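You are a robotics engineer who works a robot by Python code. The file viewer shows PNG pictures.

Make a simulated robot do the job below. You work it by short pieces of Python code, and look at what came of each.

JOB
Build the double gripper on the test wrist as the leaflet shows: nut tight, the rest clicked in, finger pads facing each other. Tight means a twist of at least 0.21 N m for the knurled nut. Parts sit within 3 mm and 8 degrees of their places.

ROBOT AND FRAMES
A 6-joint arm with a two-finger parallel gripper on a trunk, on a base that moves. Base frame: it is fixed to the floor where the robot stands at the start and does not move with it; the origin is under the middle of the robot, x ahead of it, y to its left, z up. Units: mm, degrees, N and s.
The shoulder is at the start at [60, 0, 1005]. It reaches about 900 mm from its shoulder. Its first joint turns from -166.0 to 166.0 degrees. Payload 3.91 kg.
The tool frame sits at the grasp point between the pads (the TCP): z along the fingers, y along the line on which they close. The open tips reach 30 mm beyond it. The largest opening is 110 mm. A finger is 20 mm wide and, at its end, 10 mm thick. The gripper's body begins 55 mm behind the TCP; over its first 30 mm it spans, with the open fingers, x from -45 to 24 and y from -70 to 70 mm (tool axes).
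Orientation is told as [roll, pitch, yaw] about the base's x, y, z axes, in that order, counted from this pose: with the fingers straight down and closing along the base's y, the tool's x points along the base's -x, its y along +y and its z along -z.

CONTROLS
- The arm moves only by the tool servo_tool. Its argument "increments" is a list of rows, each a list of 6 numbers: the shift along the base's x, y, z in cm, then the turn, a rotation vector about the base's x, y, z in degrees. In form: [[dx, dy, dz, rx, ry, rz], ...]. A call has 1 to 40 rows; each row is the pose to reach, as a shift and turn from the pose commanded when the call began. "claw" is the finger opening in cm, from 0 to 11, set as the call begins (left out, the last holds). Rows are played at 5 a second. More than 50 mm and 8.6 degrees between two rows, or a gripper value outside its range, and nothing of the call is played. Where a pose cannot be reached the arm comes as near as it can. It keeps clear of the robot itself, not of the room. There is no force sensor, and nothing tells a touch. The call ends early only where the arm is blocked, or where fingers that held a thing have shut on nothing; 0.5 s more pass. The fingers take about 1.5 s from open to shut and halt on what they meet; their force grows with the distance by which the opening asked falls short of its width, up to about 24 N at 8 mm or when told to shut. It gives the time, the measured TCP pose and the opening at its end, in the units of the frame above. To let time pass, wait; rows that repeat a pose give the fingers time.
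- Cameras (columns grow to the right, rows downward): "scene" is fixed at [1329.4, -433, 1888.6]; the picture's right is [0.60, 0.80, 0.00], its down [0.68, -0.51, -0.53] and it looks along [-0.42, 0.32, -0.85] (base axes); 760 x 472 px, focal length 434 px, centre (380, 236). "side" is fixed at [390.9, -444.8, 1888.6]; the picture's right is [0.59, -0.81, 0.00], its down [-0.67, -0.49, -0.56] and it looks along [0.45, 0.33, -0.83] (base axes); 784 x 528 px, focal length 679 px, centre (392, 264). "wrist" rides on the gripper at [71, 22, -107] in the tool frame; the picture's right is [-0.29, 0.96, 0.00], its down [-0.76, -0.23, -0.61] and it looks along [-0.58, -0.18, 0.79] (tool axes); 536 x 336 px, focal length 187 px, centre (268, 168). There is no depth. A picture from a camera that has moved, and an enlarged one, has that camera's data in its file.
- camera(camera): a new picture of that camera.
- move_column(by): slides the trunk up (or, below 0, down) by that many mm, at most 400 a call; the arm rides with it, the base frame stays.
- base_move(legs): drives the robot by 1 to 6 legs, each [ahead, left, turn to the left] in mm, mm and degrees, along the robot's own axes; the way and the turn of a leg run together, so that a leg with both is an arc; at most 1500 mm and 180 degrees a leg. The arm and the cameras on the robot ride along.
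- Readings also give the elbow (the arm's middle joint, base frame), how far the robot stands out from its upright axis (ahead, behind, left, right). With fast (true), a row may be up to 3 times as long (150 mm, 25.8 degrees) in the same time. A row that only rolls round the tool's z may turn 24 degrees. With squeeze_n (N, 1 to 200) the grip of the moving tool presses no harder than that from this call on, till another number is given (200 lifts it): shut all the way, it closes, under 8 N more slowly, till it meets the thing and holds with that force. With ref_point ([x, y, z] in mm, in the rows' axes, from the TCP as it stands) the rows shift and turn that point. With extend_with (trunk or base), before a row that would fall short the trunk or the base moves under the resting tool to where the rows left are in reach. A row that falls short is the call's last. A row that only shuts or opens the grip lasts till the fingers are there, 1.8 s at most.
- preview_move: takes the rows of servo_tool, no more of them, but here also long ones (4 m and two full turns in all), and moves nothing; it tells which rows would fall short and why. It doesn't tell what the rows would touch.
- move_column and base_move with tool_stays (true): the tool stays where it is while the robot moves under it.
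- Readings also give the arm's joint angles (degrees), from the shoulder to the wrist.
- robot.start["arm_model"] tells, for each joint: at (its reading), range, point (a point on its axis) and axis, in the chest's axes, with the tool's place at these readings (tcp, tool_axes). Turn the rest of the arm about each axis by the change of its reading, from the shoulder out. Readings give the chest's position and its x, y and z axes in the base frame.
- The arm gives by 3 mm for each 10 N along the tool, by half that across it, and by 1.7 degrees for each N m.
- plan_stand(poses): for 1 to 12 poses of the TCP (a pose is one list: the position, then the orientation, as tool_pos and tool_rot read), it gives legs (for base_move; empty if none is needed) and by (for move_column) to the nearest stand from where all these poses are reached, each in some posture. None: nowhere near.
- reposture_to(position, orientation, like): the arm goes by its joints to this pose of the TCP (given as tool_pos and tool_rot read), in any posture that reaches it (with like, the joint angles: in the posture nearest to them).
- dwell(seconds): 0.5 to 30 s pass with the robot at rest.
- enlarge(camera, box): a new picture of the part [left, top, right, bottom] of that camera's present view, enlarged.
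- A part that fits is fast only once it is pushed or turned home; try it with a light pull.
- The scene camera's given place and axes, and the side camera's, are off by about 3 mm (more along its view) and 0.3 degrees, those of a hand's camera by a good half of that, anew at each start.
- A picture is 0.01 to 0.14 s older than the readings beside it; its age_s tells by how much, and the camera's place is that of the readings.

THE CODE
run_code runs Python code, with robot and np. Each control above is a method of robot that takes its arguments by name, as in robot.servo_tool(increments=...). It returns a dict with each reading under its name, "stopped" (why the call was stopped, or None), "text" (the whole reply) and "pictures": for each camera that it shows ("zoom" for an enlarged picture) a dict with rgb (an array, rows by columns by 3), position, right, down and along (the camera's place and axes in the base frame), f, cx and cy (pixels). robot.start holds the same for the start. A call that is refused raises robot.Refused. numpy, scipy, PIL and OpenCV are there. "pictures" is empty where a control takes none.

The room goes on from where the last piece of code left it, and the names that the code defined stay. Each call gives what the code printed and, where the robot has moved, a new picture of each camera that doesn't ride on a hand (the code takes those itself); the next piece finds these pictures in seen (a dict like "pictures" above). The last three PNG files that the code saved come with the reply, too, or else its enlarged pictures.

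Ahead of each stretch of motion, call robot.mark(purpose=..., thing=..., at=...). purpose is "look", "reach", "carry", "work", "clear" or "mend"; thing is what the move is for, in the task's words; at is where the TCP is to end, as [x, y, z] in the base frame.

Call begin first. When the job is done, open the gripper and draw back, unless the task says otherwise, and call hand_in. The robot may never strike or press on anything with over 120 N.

Request:
begin()

```text
The code runs in /workdir/runs/start0.
time_s: 0.0
tool_pos: [353.2, -183.5, 1246.1]
tool_rot: [-0.1, 0.0, 0.0]
gripper_width: 110.2
joint angles: [32.1, 7.6, 0.0, 63.2, 0.0, 109.2, -32.1]
elbow: [74.3, -8.0, 1368.7]
trunk travel left (down, up): [-445.0, 145.0]
robot x, y, heading: [-1.2, 1.3, -0.1]
stands out: [406.0, 296.0, 296.0, 296.0]
chest position: [-0.5, 0.2, 1004.4]
chest axes: [[1.0, 0.0, -0.0002], [0.0, 1.0, -0.0001], [0.0002, 0.0001, 1.0]]
at 0 s; pictures: scene, side
```

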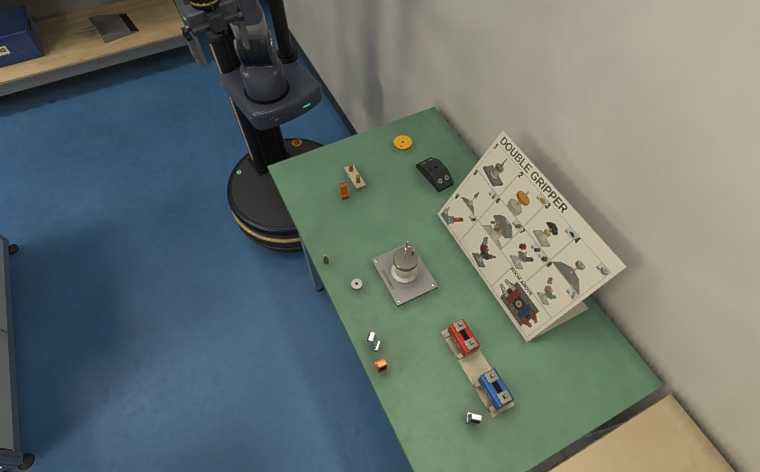

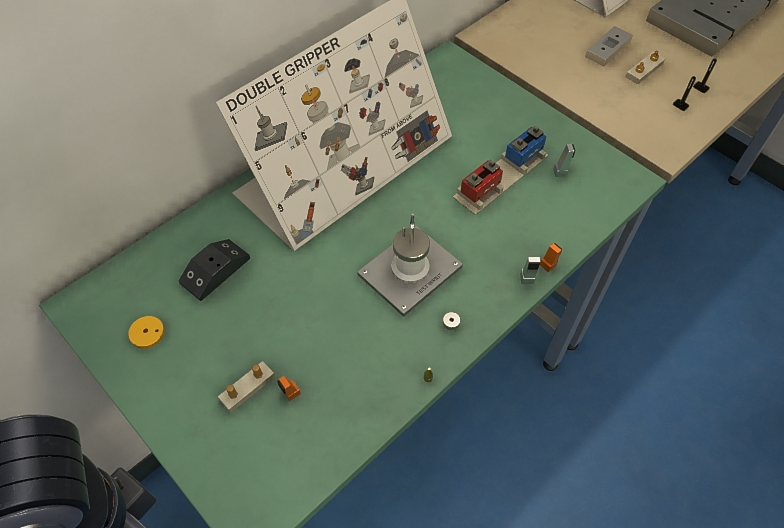

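```python
from PIL import Image
print(robot.start.keys())
print(robot.start['arm_model'])
print(robot.start['text'])
def save(p,name,scale=1):
    im=Image.fromarray(p['rgb'] if isinstance(p,dict) else p)
    if scale!=1: im=im.resize((int(im.width*scale),int(im.height*scale)),Image.LANCZOS)
    im.save(name)
r=robot.enlarge(camera='side',box=[205,0,465,255])
print(r['text'], r['pictures'].keys())
z=r['pictures']['zoom']; print(z['rgb'].shape,{k:v for k,v in z.items() if k!='rgb'})
save(z,'a.png')
r=robot.enlarge(camera='scene',box=[430,120,640,350])
save(r['pictures']['zoom'],'b.png')
```

```text
dict_keys(['stopped', 'text', 'time_s', 'tool_pos', 'tool_rot', 'gripper_width', 'joint angles', 'elbow', 'trunk travel left (down, up)', 'robot x, y, heading', 'stands out', 'chest position', 'chest axes', 'pictures', 'arm_model'])
{'at': [32.14, 7.57, 0.0, 63.23, -0.01, 109.2, -32.14], 'range': [[-164.0, 164.0], [-84.0, 118.0], [0.0, 0.0], [2.0, 152.0], [-164.0, 164.0], [-115.0, 115.0], [-172.0, 172.0]], 'point': [[59.8, -0.1, -165.5], [59.8, -0.1, 0.2], [71.9, -7.8, 108.4], [75.1, -9.9, 365.0], [169.5, -69.1, 372.0], [352.1, -183.9, 447.2], [352.2, -183.9, 377.2]], 'axis': [[0.0002, 0.0001, -1.0], [0.532, 0.8468, 0.0002], [0.0, 0.0, 0.0], [0.532, 0.8468, 0.0002], [0.7996, -0.5024, 0.329], [0.532, 0.8467, 0.0001], [0.0002, 0.0, -1.0]], 'slides': [False, False, False, False, False, False, False], 'tcp': [352.2, -183.9, 242.2], 'tool_axes': [[-1.0, 0.0001, -0.0002], [0.0001, 1.0, 0.0], [0.0002, 0.0, -1.0]]}
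time_s: 0.0
tool_pos: [353.2, -183.5, 1246.1]
tool_rot: [-0.1, 0.0, 0.0]
gripper_width: 110.2
joint angles: [32.1, 7.6, 0.0, 63.2, 0.0, 109.2, -32.1]
elbow: [74.3, -8.0, 1368.7]
trunk travel left (down, up): [-445.0, 145.0]
robot x, y, heading: [-1.2, 1.3, -0.1]
stands out: [406.0, 296.0, 296.0, 296.0]
chest position: [-0.5, 0.2, 1004.4]
chest axes: [[1.0, 0.0, -0.0002], [0.0, 1.0, -0.0001], [0.0002, 0.0001, 1.0]]
2.07 times; it has an f, cx and cy of its own dict_keys(['zoom'])
(528, 784, 3) {'position': array([ 390.9, -444.8, 1888.6]), 'right': array([ 0.5898, -0.8076,  0.    ]), 'down': array([-0.6709, -0.49  , -0.5565]), 'along': array([ 0.4494,  0.3282, -0.8308]), 'f': 1406.7, 'cx': 510.0, 'cy': 546.6, 'age_s': 0.076}
at 0 s; pictures: a.png, b.png
```

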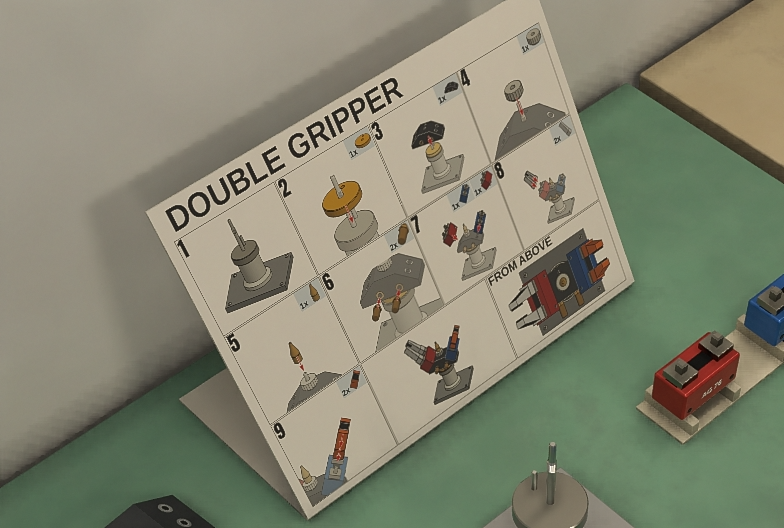

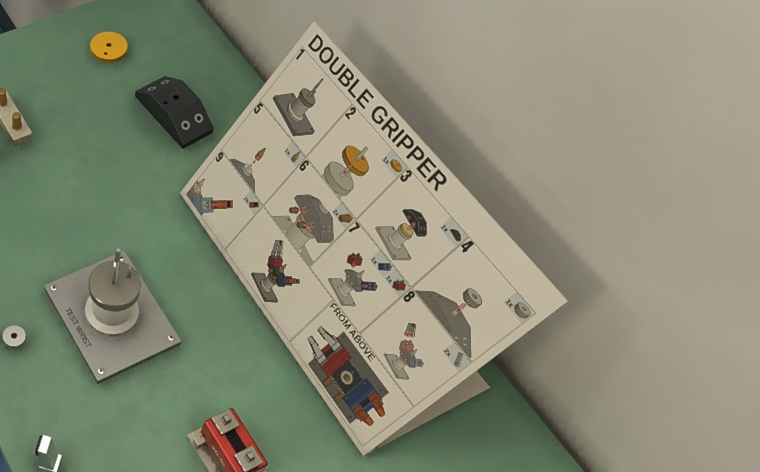

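```python
import cv2
def cam_proj(c,P):
    P=np.atleast_2d(np.array(P,float))-c['position']
    zz=P@c['along']
    return np.stack([c['cx']+c['f']*(P@c['right'])/zz, c['cy']+c['f']*(P@c['down'])/zz],-1)
def ray(c,uv):
    d=np.array(c['along'])+(uv[0]-c['cx'])/c['f']*np.array(c['right'])+(uv[1]-c['cy'])/c['f']*np.array(c['down'])
    return np.array(c['position'],float), d/np.linalg.norm(d)
def tri(*obs):
    A=np.zeros((3,3));b=np.zeros(3)
    rs=[ray(c,uv) for c,uv in obs]
    for o,d in rs:
        M=np.eye(3)-np.outer(d,d);A+=M;b+=M@o
    P=np.linalg.solve(A,b)
    return P,[float(np.linalg.norm(np.cross(P-o,d))) for o,d in rs]
def onz(c,uv,z):
    o,d=ray(c,uv); return o+d*(z-o[2])/d[2]
def zoom(cam,box):
    return robot.enlarge(camera=cam,box=[int(round(b)) for b in box])['pictures']['zoom']
S0=robot.start['pictures']['side'];C0=robot.start['pictures']['scene']
za=zoom('side',[205,0,465,255]); zb=zoom('scene',[430,120,640,350])
TL=tri((za,(146,211)),(zb,(314,22)));BL=tri((za,(308,518)),(zb,(180,193)));BR=tri((za,(635,281)),(zb,(365,455)))
print(TL,BL,BR)
TL,BL,BR=TL[0],BL[0],BR[0]
def rect(cam,u0,u1,v0,v1,s=7):
    ex=(BR-BL);ey=(BL-TL)
    W=int(np.linalg.norm(ex)*(u1-u0)*s);H=int(np.linalg.norm(ey)*(v1-v0)*s)
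    c0=S0 if cam=='side' else C0
    cs=np.array([TL+ex*u+ey*v for u,v in[(u0,v0),(u1,v0),(u1,v1),(u0,v1)]])
    p=cam_proj(c0,cs)
    z=zoom(cam,[max(0,p[:,0].min()-1),max(0,p[:,1].min()-1),p[:,0].max()+1,p[:,1].max()+1])
    q=cam_proj(z,cs).astype(np.float32)
    M=cv2.getPerspectiveTransform(q,np.float32([[0,0],[W,0],[W,H],[0,H]]))
    return cv2.warpPerspective(z['rgb'],M,(W,H),flags=cv2.INTER_CUBIC)
for k,(v0,v1) in enumerate([(0.12,0.43),(0.41,0.72),(0.69,1.0)]):
    ims=[rect('side',u,u+0.25,v0,v1,s=4) for u in (0,0.25,0.5,0.75)]
    save(np.hstack(ims),f'l{k}.png')
```

```text
(array([ 887.73795907,  267.16693733, 1130.01496476]), [0.8413410085989027, 0.841341008599059]) (array([860.71945485, 120.03156706, 871.45574813]), [1.0173680345533391, 1.0173680345532952]) (array([1272.91295434,   47.69099435,  871.41293454]), [3.0585799731596737, 3.058579973159606])
at 0 s; pictures: l0.png, l1.png, l2.png
```

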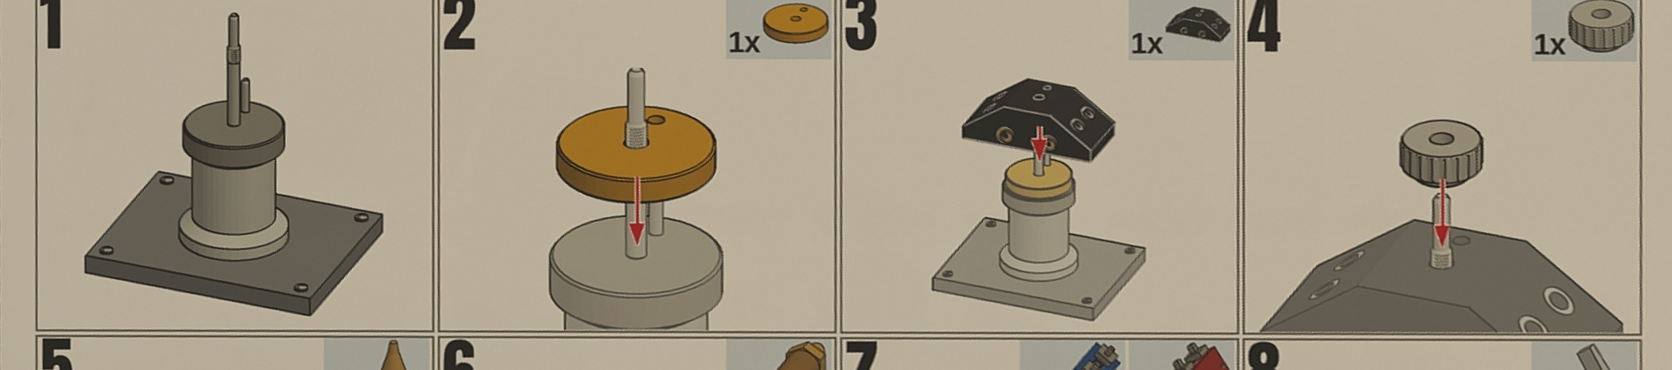

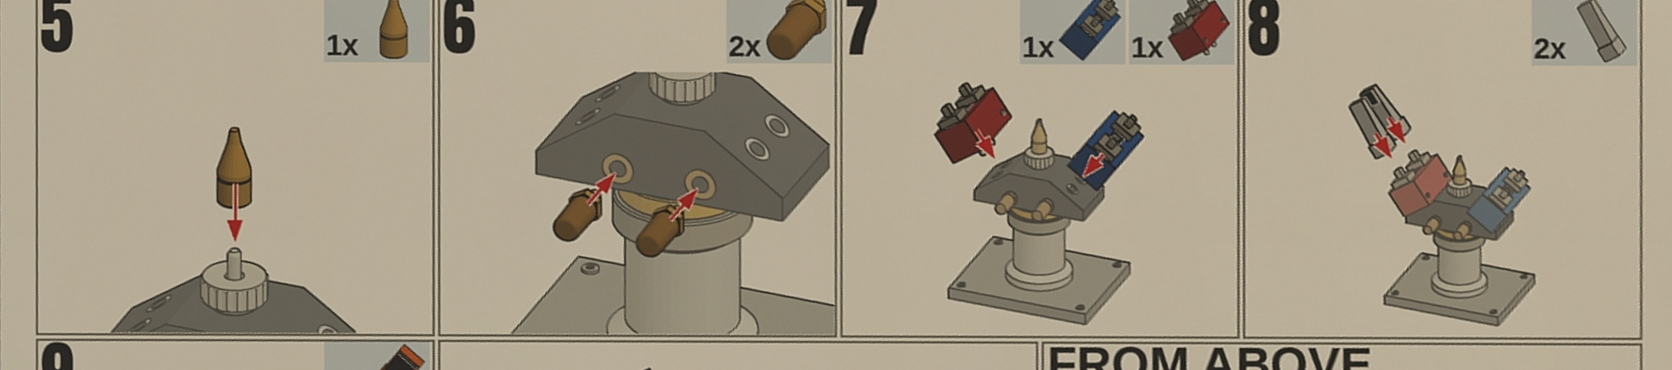

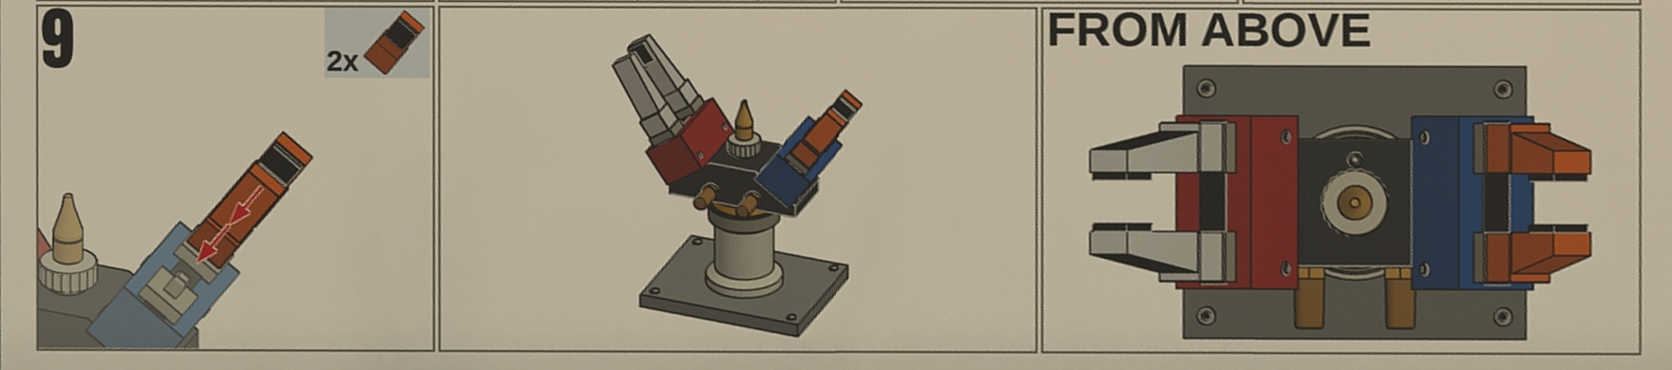

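```python
save(np.hstack([rect('side',0.5,0.75,0.40,0.69,s=8),rect('side',0.74,0.99,0.40,0.69,s=8)]),'l0.png')
save(np.hstack([rect('side',0.34,0.55,0.70,0.98,s=9),rect('side',0.02,0.27,0.70,0.98,s=9)]),'l1.png')
save(rect('side',0.64,0.97,0.72,0.99,s=11),'l2.png')
```

```text
at 0 s; pictures: l0.png, l1.png, l2.png
```

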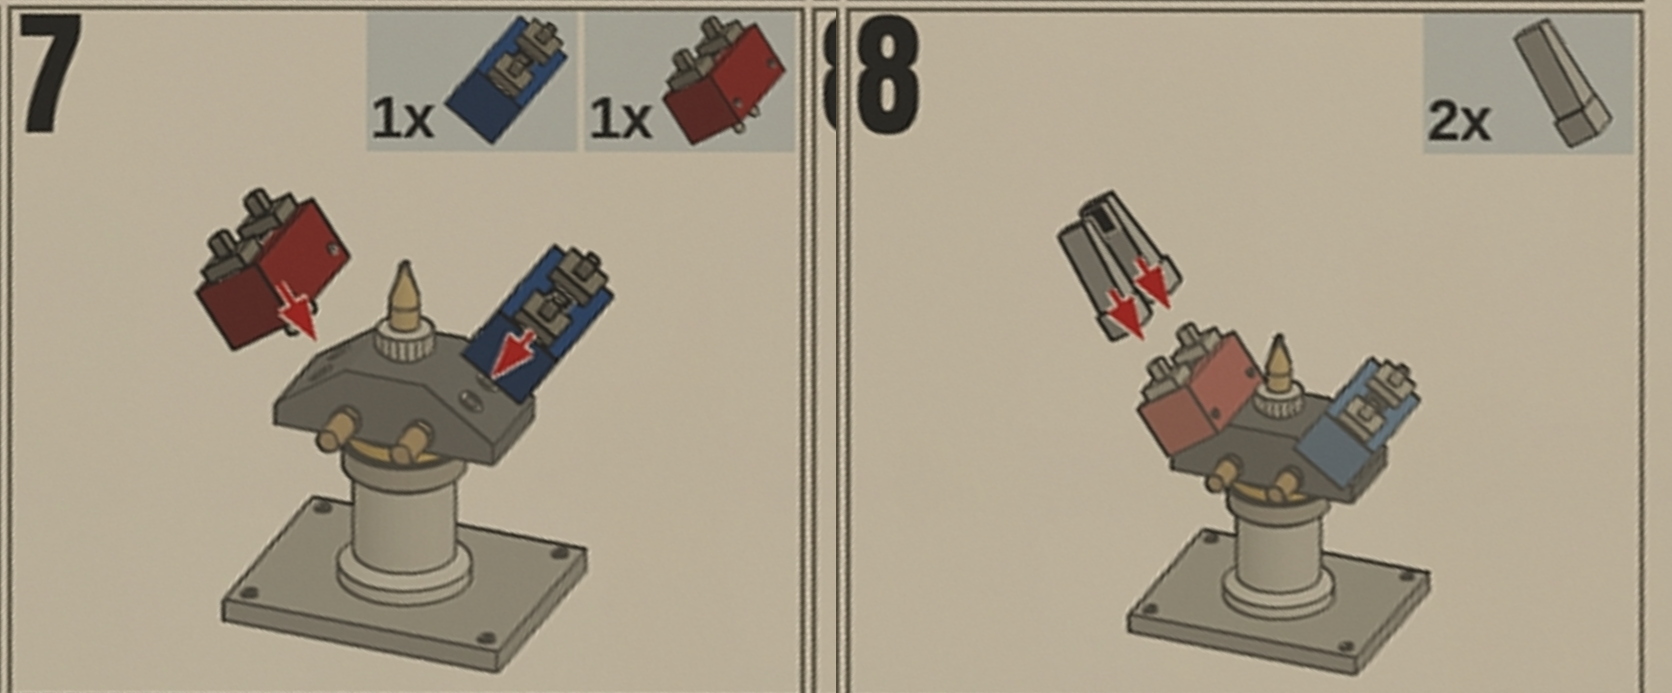

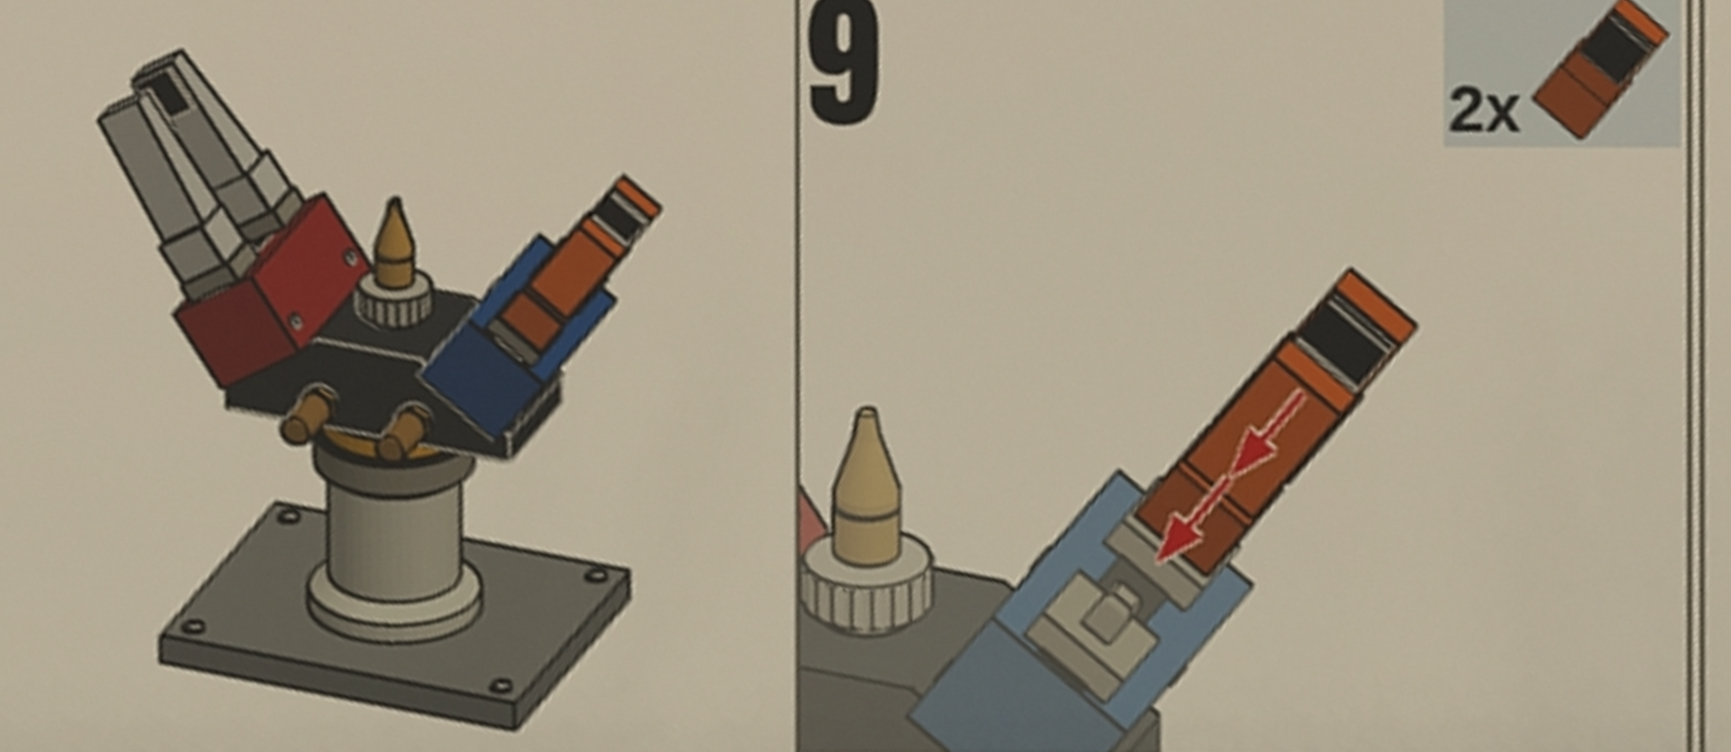

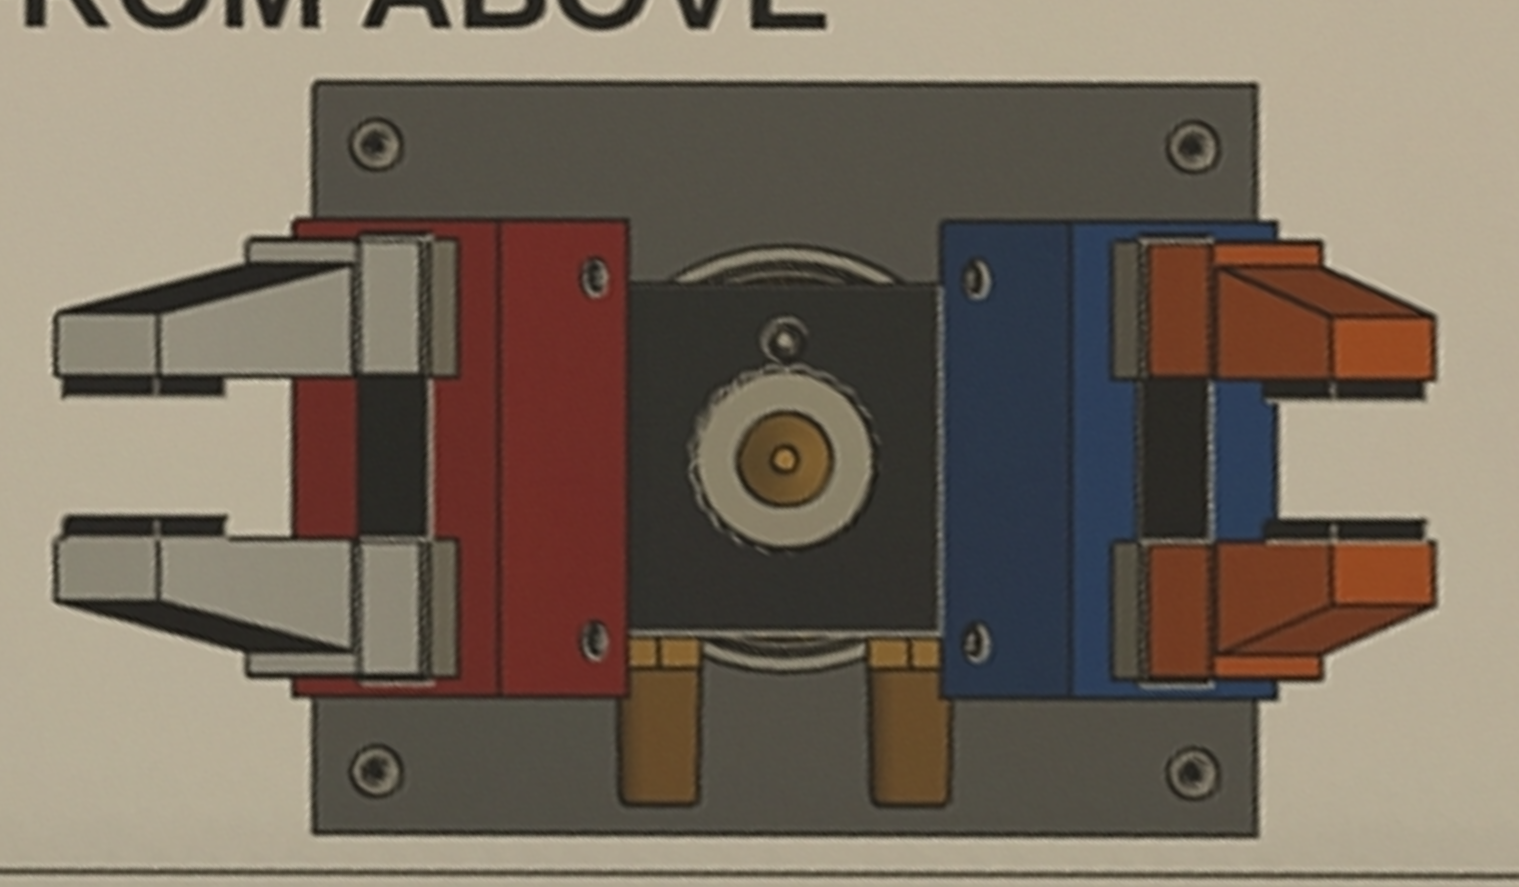

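```python
def zc(cam,u,v,k=6):
    W,H={'side':(784,528),'scene':(760,472),'wrist':(536,336)}[cam]
    w,h=W/k/2,H/k/2
    u=min(max(u,w),W-w);v=min(max(v,h),H-h)
    return zoom(cam,[u-w,v-h,u+w,v+h])
def pair(a,b,name):
    A=a['rgb'];B=b['rgb'];H=max(len(A),len(B))
    A=np.pad(A,((0,H-len(A)),(0,0),(0,0)));B=np.pad(B,((0,H-len(B)),(0,0),(0,0)))
    save(np.hstack([A,B]),name)
Z={}
Z['wrist']=(zc('side',410,260,5),zc('scene',405,272))
Z['adapter']=(zc('side',214,268),zc('scene',435,173))
Z['disc']=(zc('side',146,331),zc('scene',403,143))
for k in ['wrist','adapter','disc']: pair(*Z[k],k+'.png')
```

```text
at 0 s; pictures: wrist.png, adapter.png, disc.png
```

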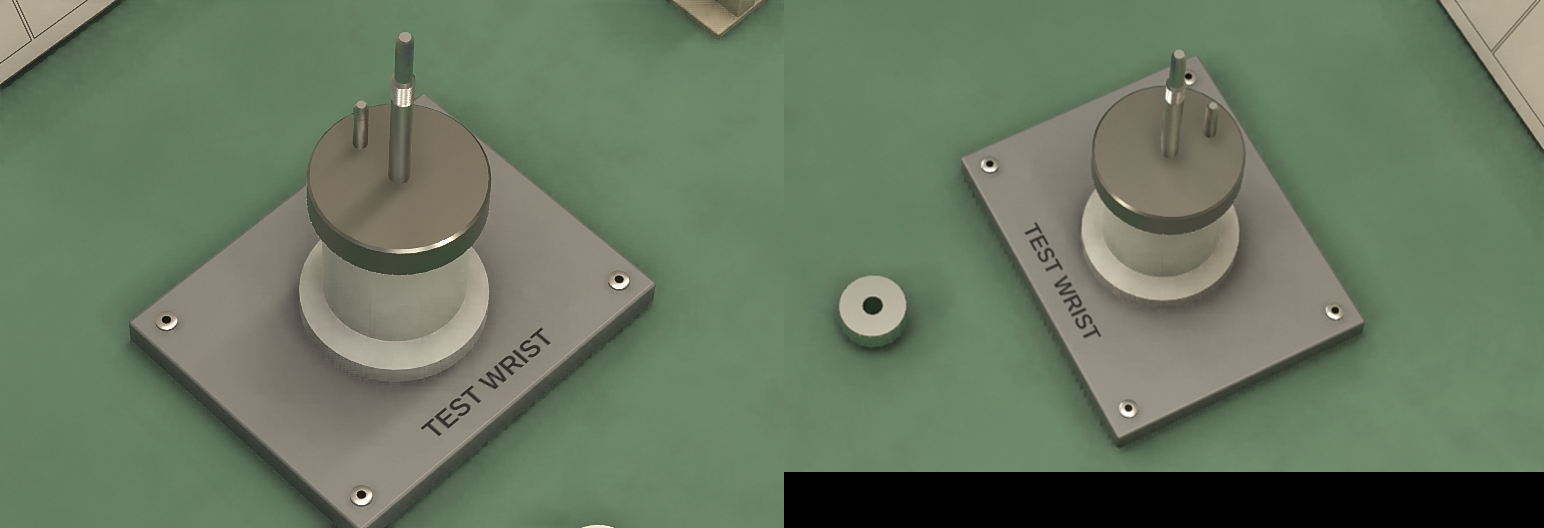

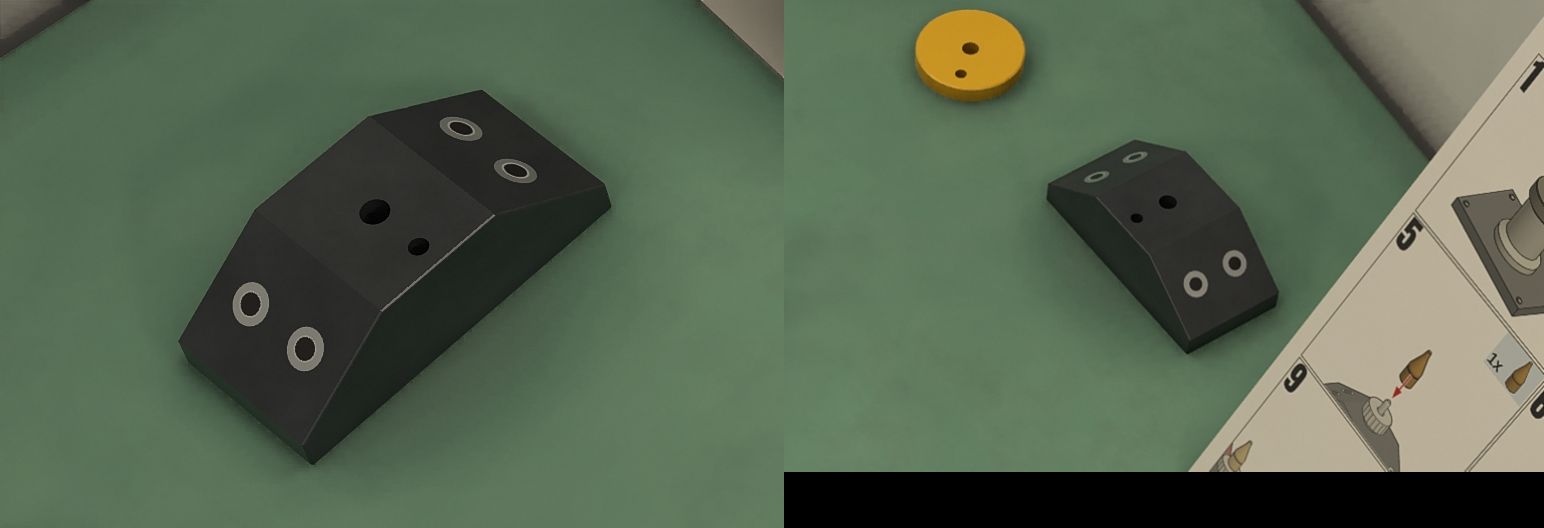

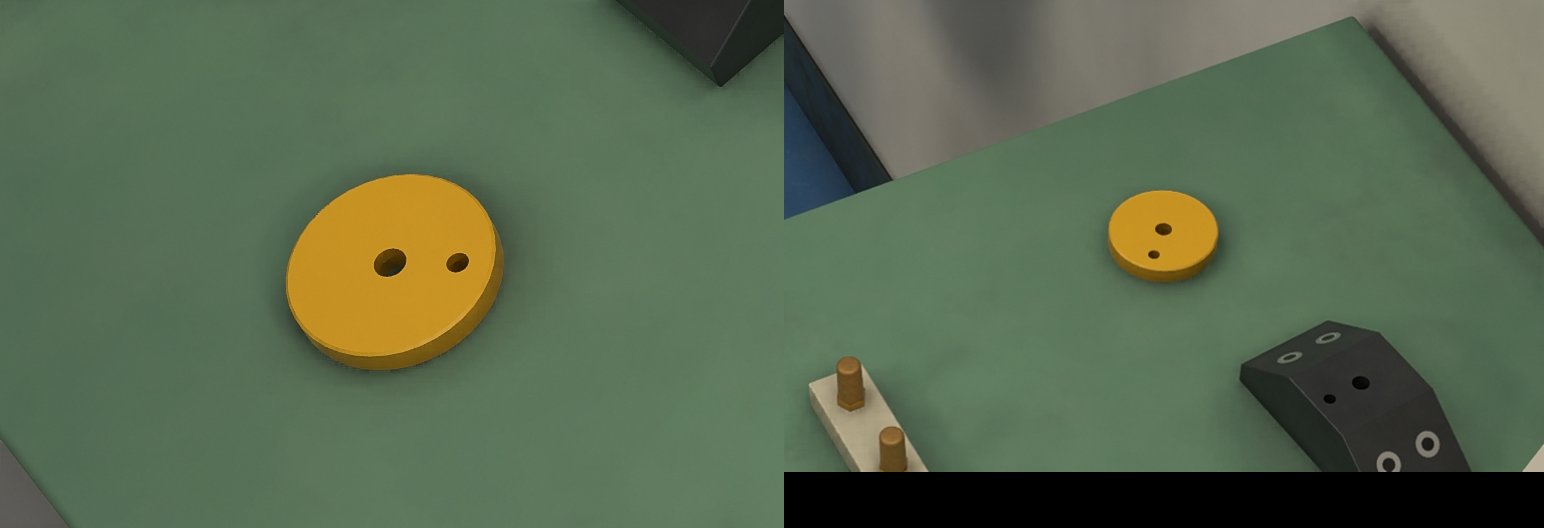

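```python
Z['sil']=(zc('side',260,385),zc('scene',350,183))
Z['nut']=(zc('side',440,347),zc('scene',342,272))
Z['red']=(zc('side',485,185),zc('scene',462,342))
for k in ['sil','nut','red']: pair(*Z[k],k+'.png')
```

```text
at 0 s; pictures: sil.png, nut.png, red.png
```

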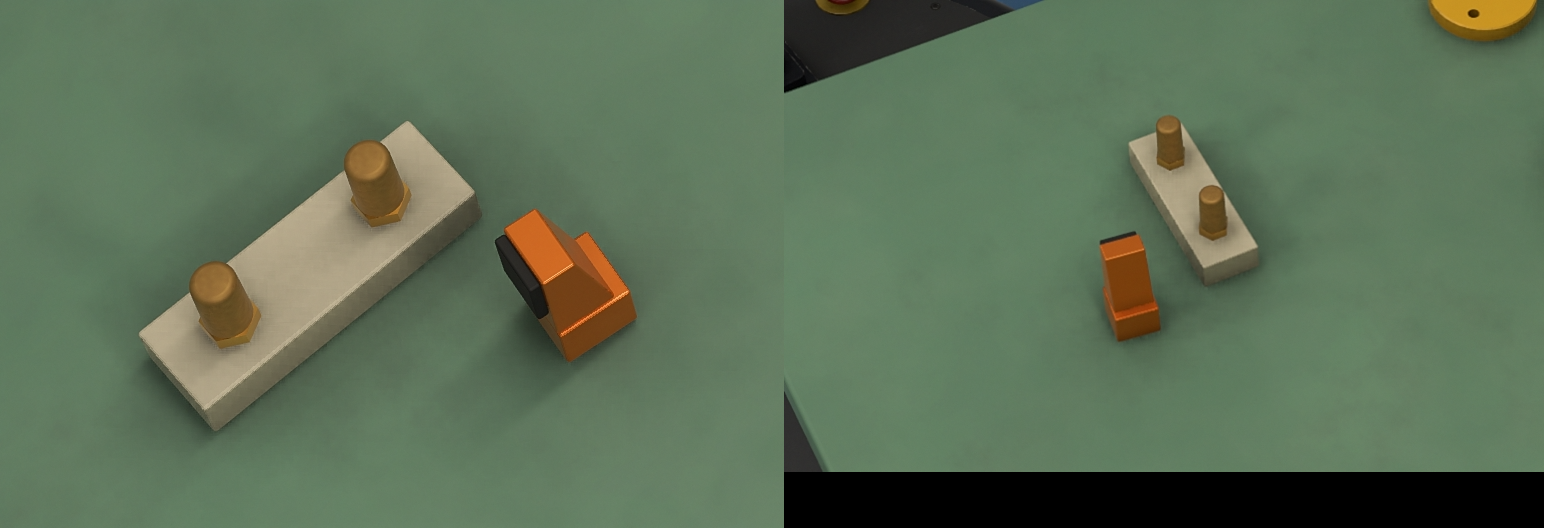

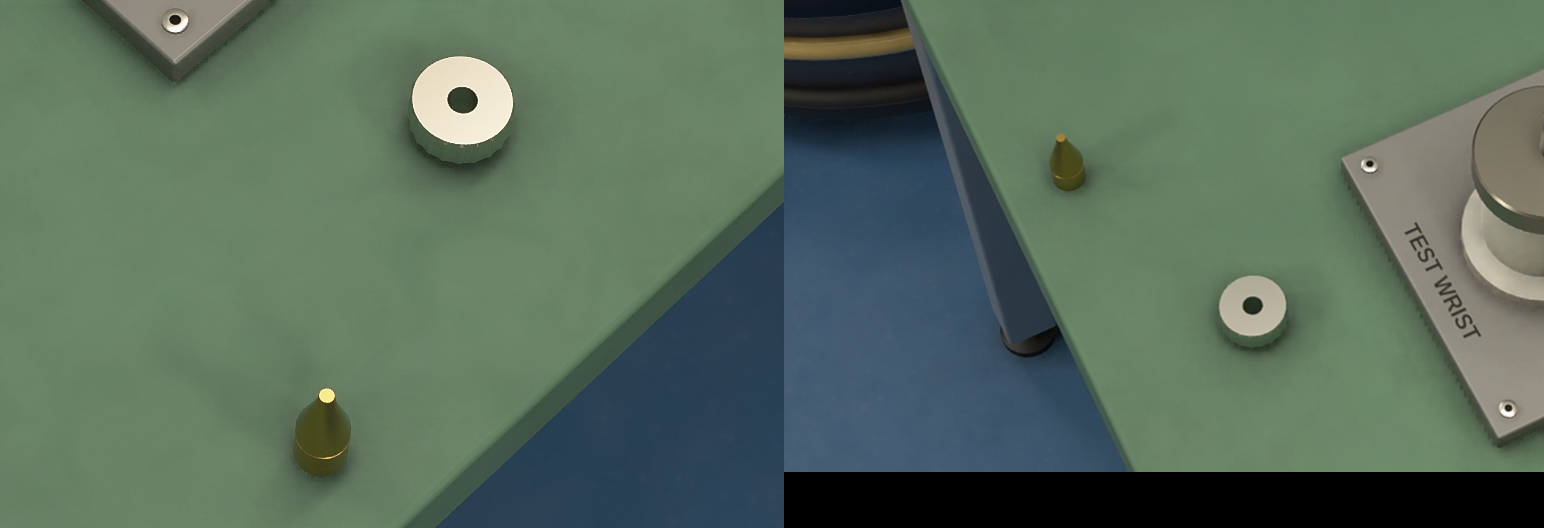

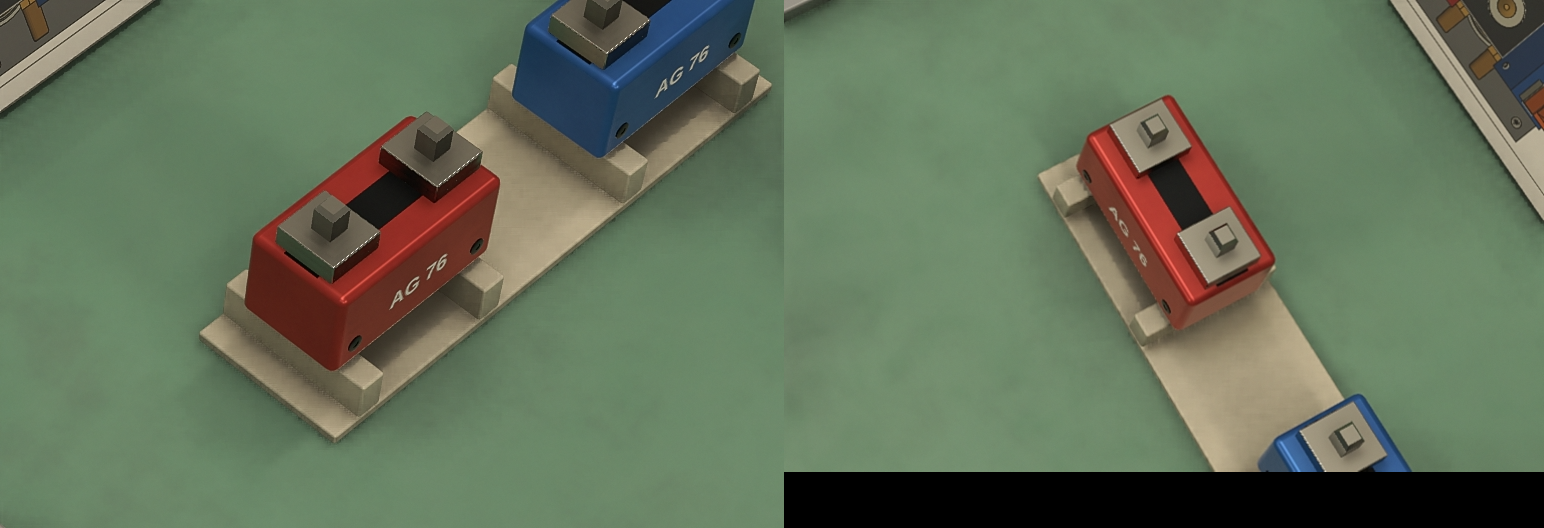

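```python
Z['blue']=(zc('side',540,153),zc('scene',490,398))
Z['fing']=(zc('side',540,263),zc('scene',377,352))
for k in ['blue','fing']: pair(*Z[k],k+'.png')
w=robot.camera(camera='wrist'); print(w['text']); W0=w['pictures']['wrist']; save(W0,'w.png',2); print({k:v for k,v in W0.items() if k!='rgb'})
```

```text
taken
{'position': array([ 281.5, -161.8, 1353. ]), 'right': array([0.2904, 0.9569, 0.0011]), 'down': array([ 0.7594, -0.2311,  0.6082]), 'along': array([ 0.5822, -0.1757, -0.7938]), 'f': 187.3, 'cx': 268.0, 'cy': 168.0, 'age_s': 0.075}
at 0 s; pictures: blue.png, fing.png, w.png
```

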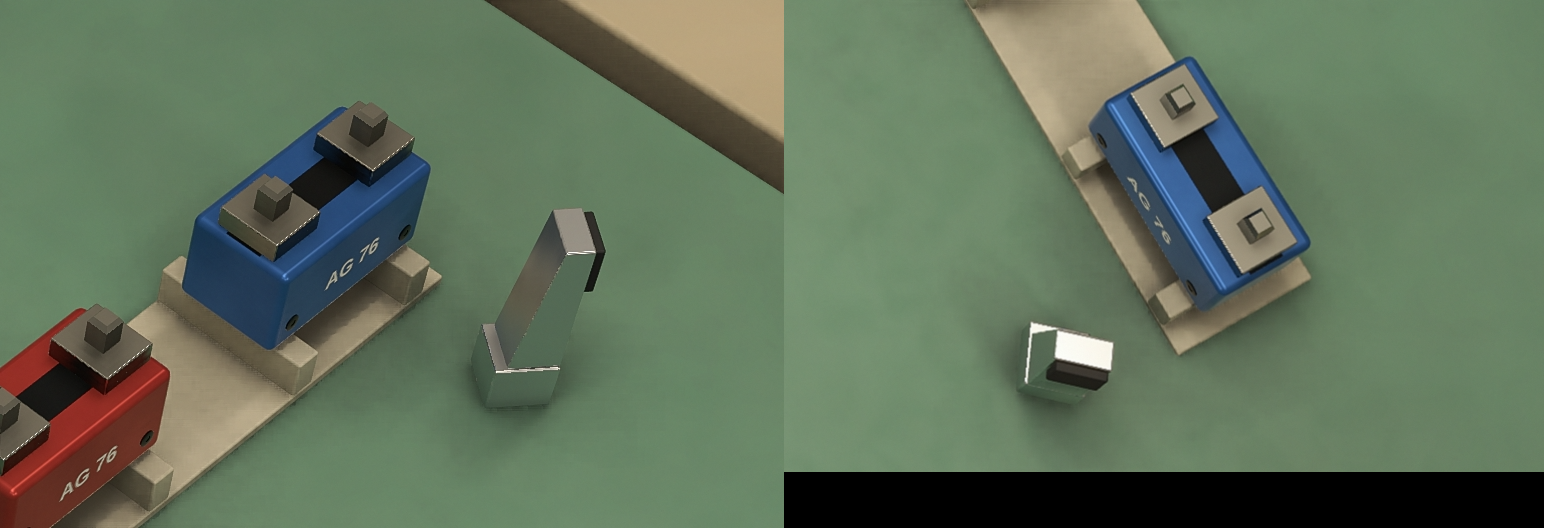

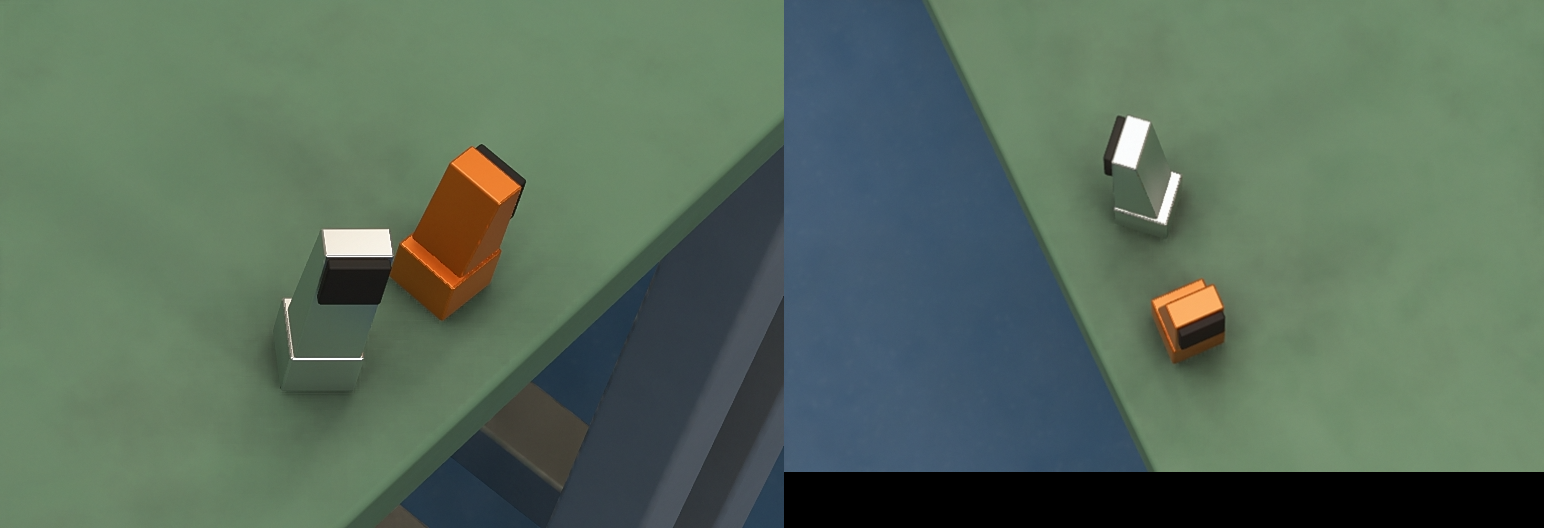

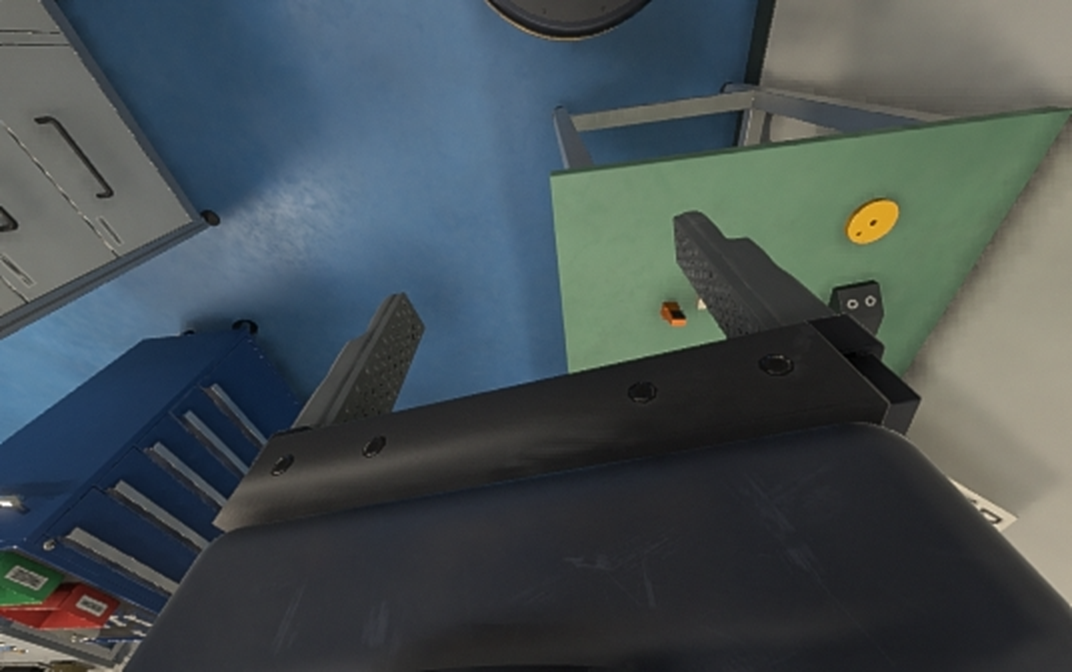

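```python
np.set_printoptions(precision=2,suppress=True,linewidth=160)
COR=[
('wrist','studtop',(405,36.5),(1179,54)),
('wrist','pintop',(360.5,104),(1213,105)),
('wrist','scrFL',(361,494.5),(989.5,163.5)),
('wrist','scrFR',(619,279.5),(1128,408)),
('wrist','cFR',(655,285),(1118,439)),
('wrist','cBL',(130,322),(1197,56)),
('wrist','cBR',(424,95),(1364,323)),
('adapter','aC',(374.7,211.7),(1167.5,202)),
('adapter','aP',(418.5,246.5),(1136.5,218)),
('adapter','h1',(250.5,304),(1135,157)),
('adapter','h2',(305,349),(1096.5,176.5)),
('adapter','h3',(461,128.5),(1234.5,263.5)),
('adapter','h4',(515.5,170.5),(1195.7,284)),
('adapter','t1',(255,210),(1186,151.5)),
('adapter','t2',(381,311),(1097,197)),
('adapter','t3',(494,215),(1149,254)),
('adapter','t4',(370,116),(1240,207)),
('adapter','e1',(179,341),(1135,139.5)),
('adapter','e2',(302,445),(1048,184)),
('adapter','e3',(605,183),(1188,340)),
('adapter','e4',(482,90),(1278,293)),
('adapter','b2',(313,465),(1047,198)),
('adapter','b3',(611,206),(1187,353)),
('disc','dC',(390,262.5),(1163.3,229)),
('disc','dP',(457.5,262.5),(1153.8,254.7)),
('sil','s1',(213,281),(1168,123.5)),
('sil','s2',(367.5,159),(1211.5,193.5)),
('sil','k1',(139,334),(1181,124)),
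('sil','k2',(207,410),(1129,143)),
('sil','k3',(475,191),(1205,268)),
('sil','k4',(408,121),(1258,247)),
('sil','o1a',(505,229),(1101,245)),
('sil','o1b',(542,283),(1101,245)),
('sil','o1c',(572,264),(1105,259)),
('sil','o1d',(536,209),(1143,249)),
('sil','o1g',(636,318),(1118,340)),
('nut','nut',(462.5,100),(1252.7,305.3)),
('nut','noz',(326.7,396),(1061.5,137.5)),
('red','r1',(331,205),(1155,125)),
('red','r2',(434,123),(1226,235)),
('blue','bl1',(273,187),(1181,96)),
('blue','bl2',(369,111),(1258,221)),
('blue','g2a',(554,210),(1112,342)),
('blue','g2b',(567,253),(1056,332)),
('blue','g2c',(595,252),(1055,360)),
('blue','g2d',(582,209),(1111,370)),
('fing','g1a',(323,230),(1150,121)),
('fing','g1b',(324,256),(1127,116)),
('fing','g1c',(391,256),(1113,164)),
('fing','g1d',(389,230),(1136,169)),
('fing','o2a',(452,163),(1214,284.5)),
('fing','o2b',(500,204),(1167,305)),
('fing','o2c',(521,187),(1177,328)),
('fing','o2d',(473,146),(1223,307)),
]
for k,n,a,b in COR:
    P,e=tri((Z[k][0],a),(Z[k][1],(b[0]-784,b[1])))
    print(n,P,round(e[0],2))
```

```text
studtop [ 952.04  -74.22 1030.6 ] 1.74
pintop [955.1  -55.42 976.42] 1.73
scrFL [ 879.03 -111.89  878.13] 1.58
scrFR [1006.68 -134.58  877.86] 1.76
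cFR [1014.15 -145.5   874.84] 1.72
cBL [889.5   -2.96 875.7 ] 1.48
cBR [1035.12  -29.2   875.15] 1.71
aC [744.63 207.19 904.39] 1.17
aP [743.35 188.32 904.36] 1.22
h1 [704.52 221.93 891.35] 1.13
h2 [702.83 198.09 891.26] 1.19
h3 [786.4  216.43 891.21] 1.19
h4 [784.82 192.63 891.25] 1.27
t1 [724.7  236.44 903.67] 1.23
t2 [721.07 181.77 903.74] 1.27
t3 [764.37 178.4  904.37] 1.3
t4 [768.57 233.04 904.57] 1.56
e1 [687.11 238.36 878.08] 1.11
e2 [683.2  184.08 877.36] 1.09
e3 [802.12 175.02 878.94] 0.82
e4 [805.98 230.08 877.84] 1.09
b2 [683.43 183.83 866.57] 1.51
b3 [801.9  175.78 867.05] 1.46
dC [584.95 211.52 876.14] 1.08
dP [596.17 196.36 875.89] 1.06
s1 [587.28  10.23 908.06] 1.29
s2 [636.36   1.66 907.97] 1.48
k1 [570.4   28.14 880.31] 1.07
k2 [565.55  -0.72 880.77] 1.54
k3 [653.3  -15.62 880.51] 1.49
k4 [658.1   12.82 880.43] 1.39
o1a [638.46 -55.44 922.13] 6.73
o1b [635.34 -61.17 914.48] 1.36
o1c [643.71 -64.31 914.92] 1.18
o1d [649.75 -46.78 915.27] 1.25
o1g [654.68 -69.01 866.29] 1.56
nut [ 905.1  -193.05  879.26] 1.75
noz [ 798.65 -218.3   899.79] 1.75
r1 [1155.11  -74.55  938.03] 1.7
r2 [1202.65  -82.42  938.14] 1.77
bl1 [1282.27  -96.81  937.34] 2.03
bl2 [1329.07 -105.56  938.24] 1.72
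g2a [1327.42 -173.72  936.16] 2.21
g2b [1313.65 -186.2   935.62] 1.74
g2c [1320.01 -192.7   934.91] 2.0
g2d [1333.69 -180.3   935.6 ] 2.47
g1a [1054.6  -245.41  935.5 ] 2.17
g1b [1047.54 -250.47  934.59] 1.61
g1c [1059.22 -265.54  933.85] 1.68
g1d [1066.17 -260.39  934.71] 2.14
o2a [1113.2  -259.32  913.23] 2.31
o2b [1108.75 -277.74  912.86] 2.22
o2c [1117.75 -279.8   912.82] 2.21
o2d [1121.93 -261.58  913.63] 2.15
at 0 s; pictures: none, as the robot has not moved
```

```python
for n,uv in [('FL',(268,166)),('BL',(436,107)),('BR',(663,386)),('F',(414,471))]: print(n,onz(C0,uv,866))
for n,uv in [('BL',(41,304)),('FR',(666,182)),('BR',(451,40)),('F',(298,527))]: print(n,onz(S0,uv,866))
print('legs',onz(S0,(551,366),0),onz(S0,(571,346),0),onz(C0,(319,289),0))
print('cab',onz(C0,(14,250),0),onz(C0,(28,462),0),onz(W0,(105,109),0),onz(W0,(123,164),0),onz(W0,(150,205),0))
za=zoom('scene',[160,0,400,260]); save(za,'a.png',1.5)
zb=zoom('scene',[200,40,340,140]); save(zb,'b.png',1.5)
zz=zoom('side',[480,160,700,390]); save(zz,'c.png',1.2)
print(robot.plan_stand(poses=[[952,-74,1060,0,0,80],[744,207,905,0,0,-94]])['text'])
print(robot.plan_stand(poses=[[952,-74,1060,0,0,80],[744,207,905,0,0,-94],[585,211,895,0,0,0]])['text'])
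print(robot.plan_stand(poses=[[952,-74,1060,0,0,80],[587,10,905,0,0,80],[1320,-180,925,0,0,80],[1305,-101,925,0,0,80]])['text'])
```

```text
FL [ 407.96 -177.81  866.  ]
BL [517.47 410.15 866.  ]
BR [1529.26  224.82  866.  ]
F [1322.17 -339.52  866.  ]
BL [515.46 403.75 866.  ]
FR [1419.67 -362.26  866.  ]
BR [1531.18  218.09  866.  ]
F [ 496.55 -200.2   866.  ]
legs [1396.2  -309.24    0.  ] [1492.59 -326.43    0.  ] [ 451.47 -141.52    0.  ]
cab [ -646.88 -1256.2      0.  ] [  398.78 -1440.02     0.  ] [  405.32 -1445.27     0.  ] [  853.04 -1688.89     0.  ] [ 1383.53 -1815.47     0.  ]
legs: [[750.0, -375.0, 0.0], [0.0, 0.0, 30.0]]
by: -100.0
legs: [[825.0, -300.0, 0.0], [0.0, 0.0, 60.0]]
by: -100.0
legs: [[825.0, -450.0, 0.0], [0.0, 0.0, 30.0]]
by: -100.0
at 0 s; pictures: scene, side, a.png, b.png, c.png
```

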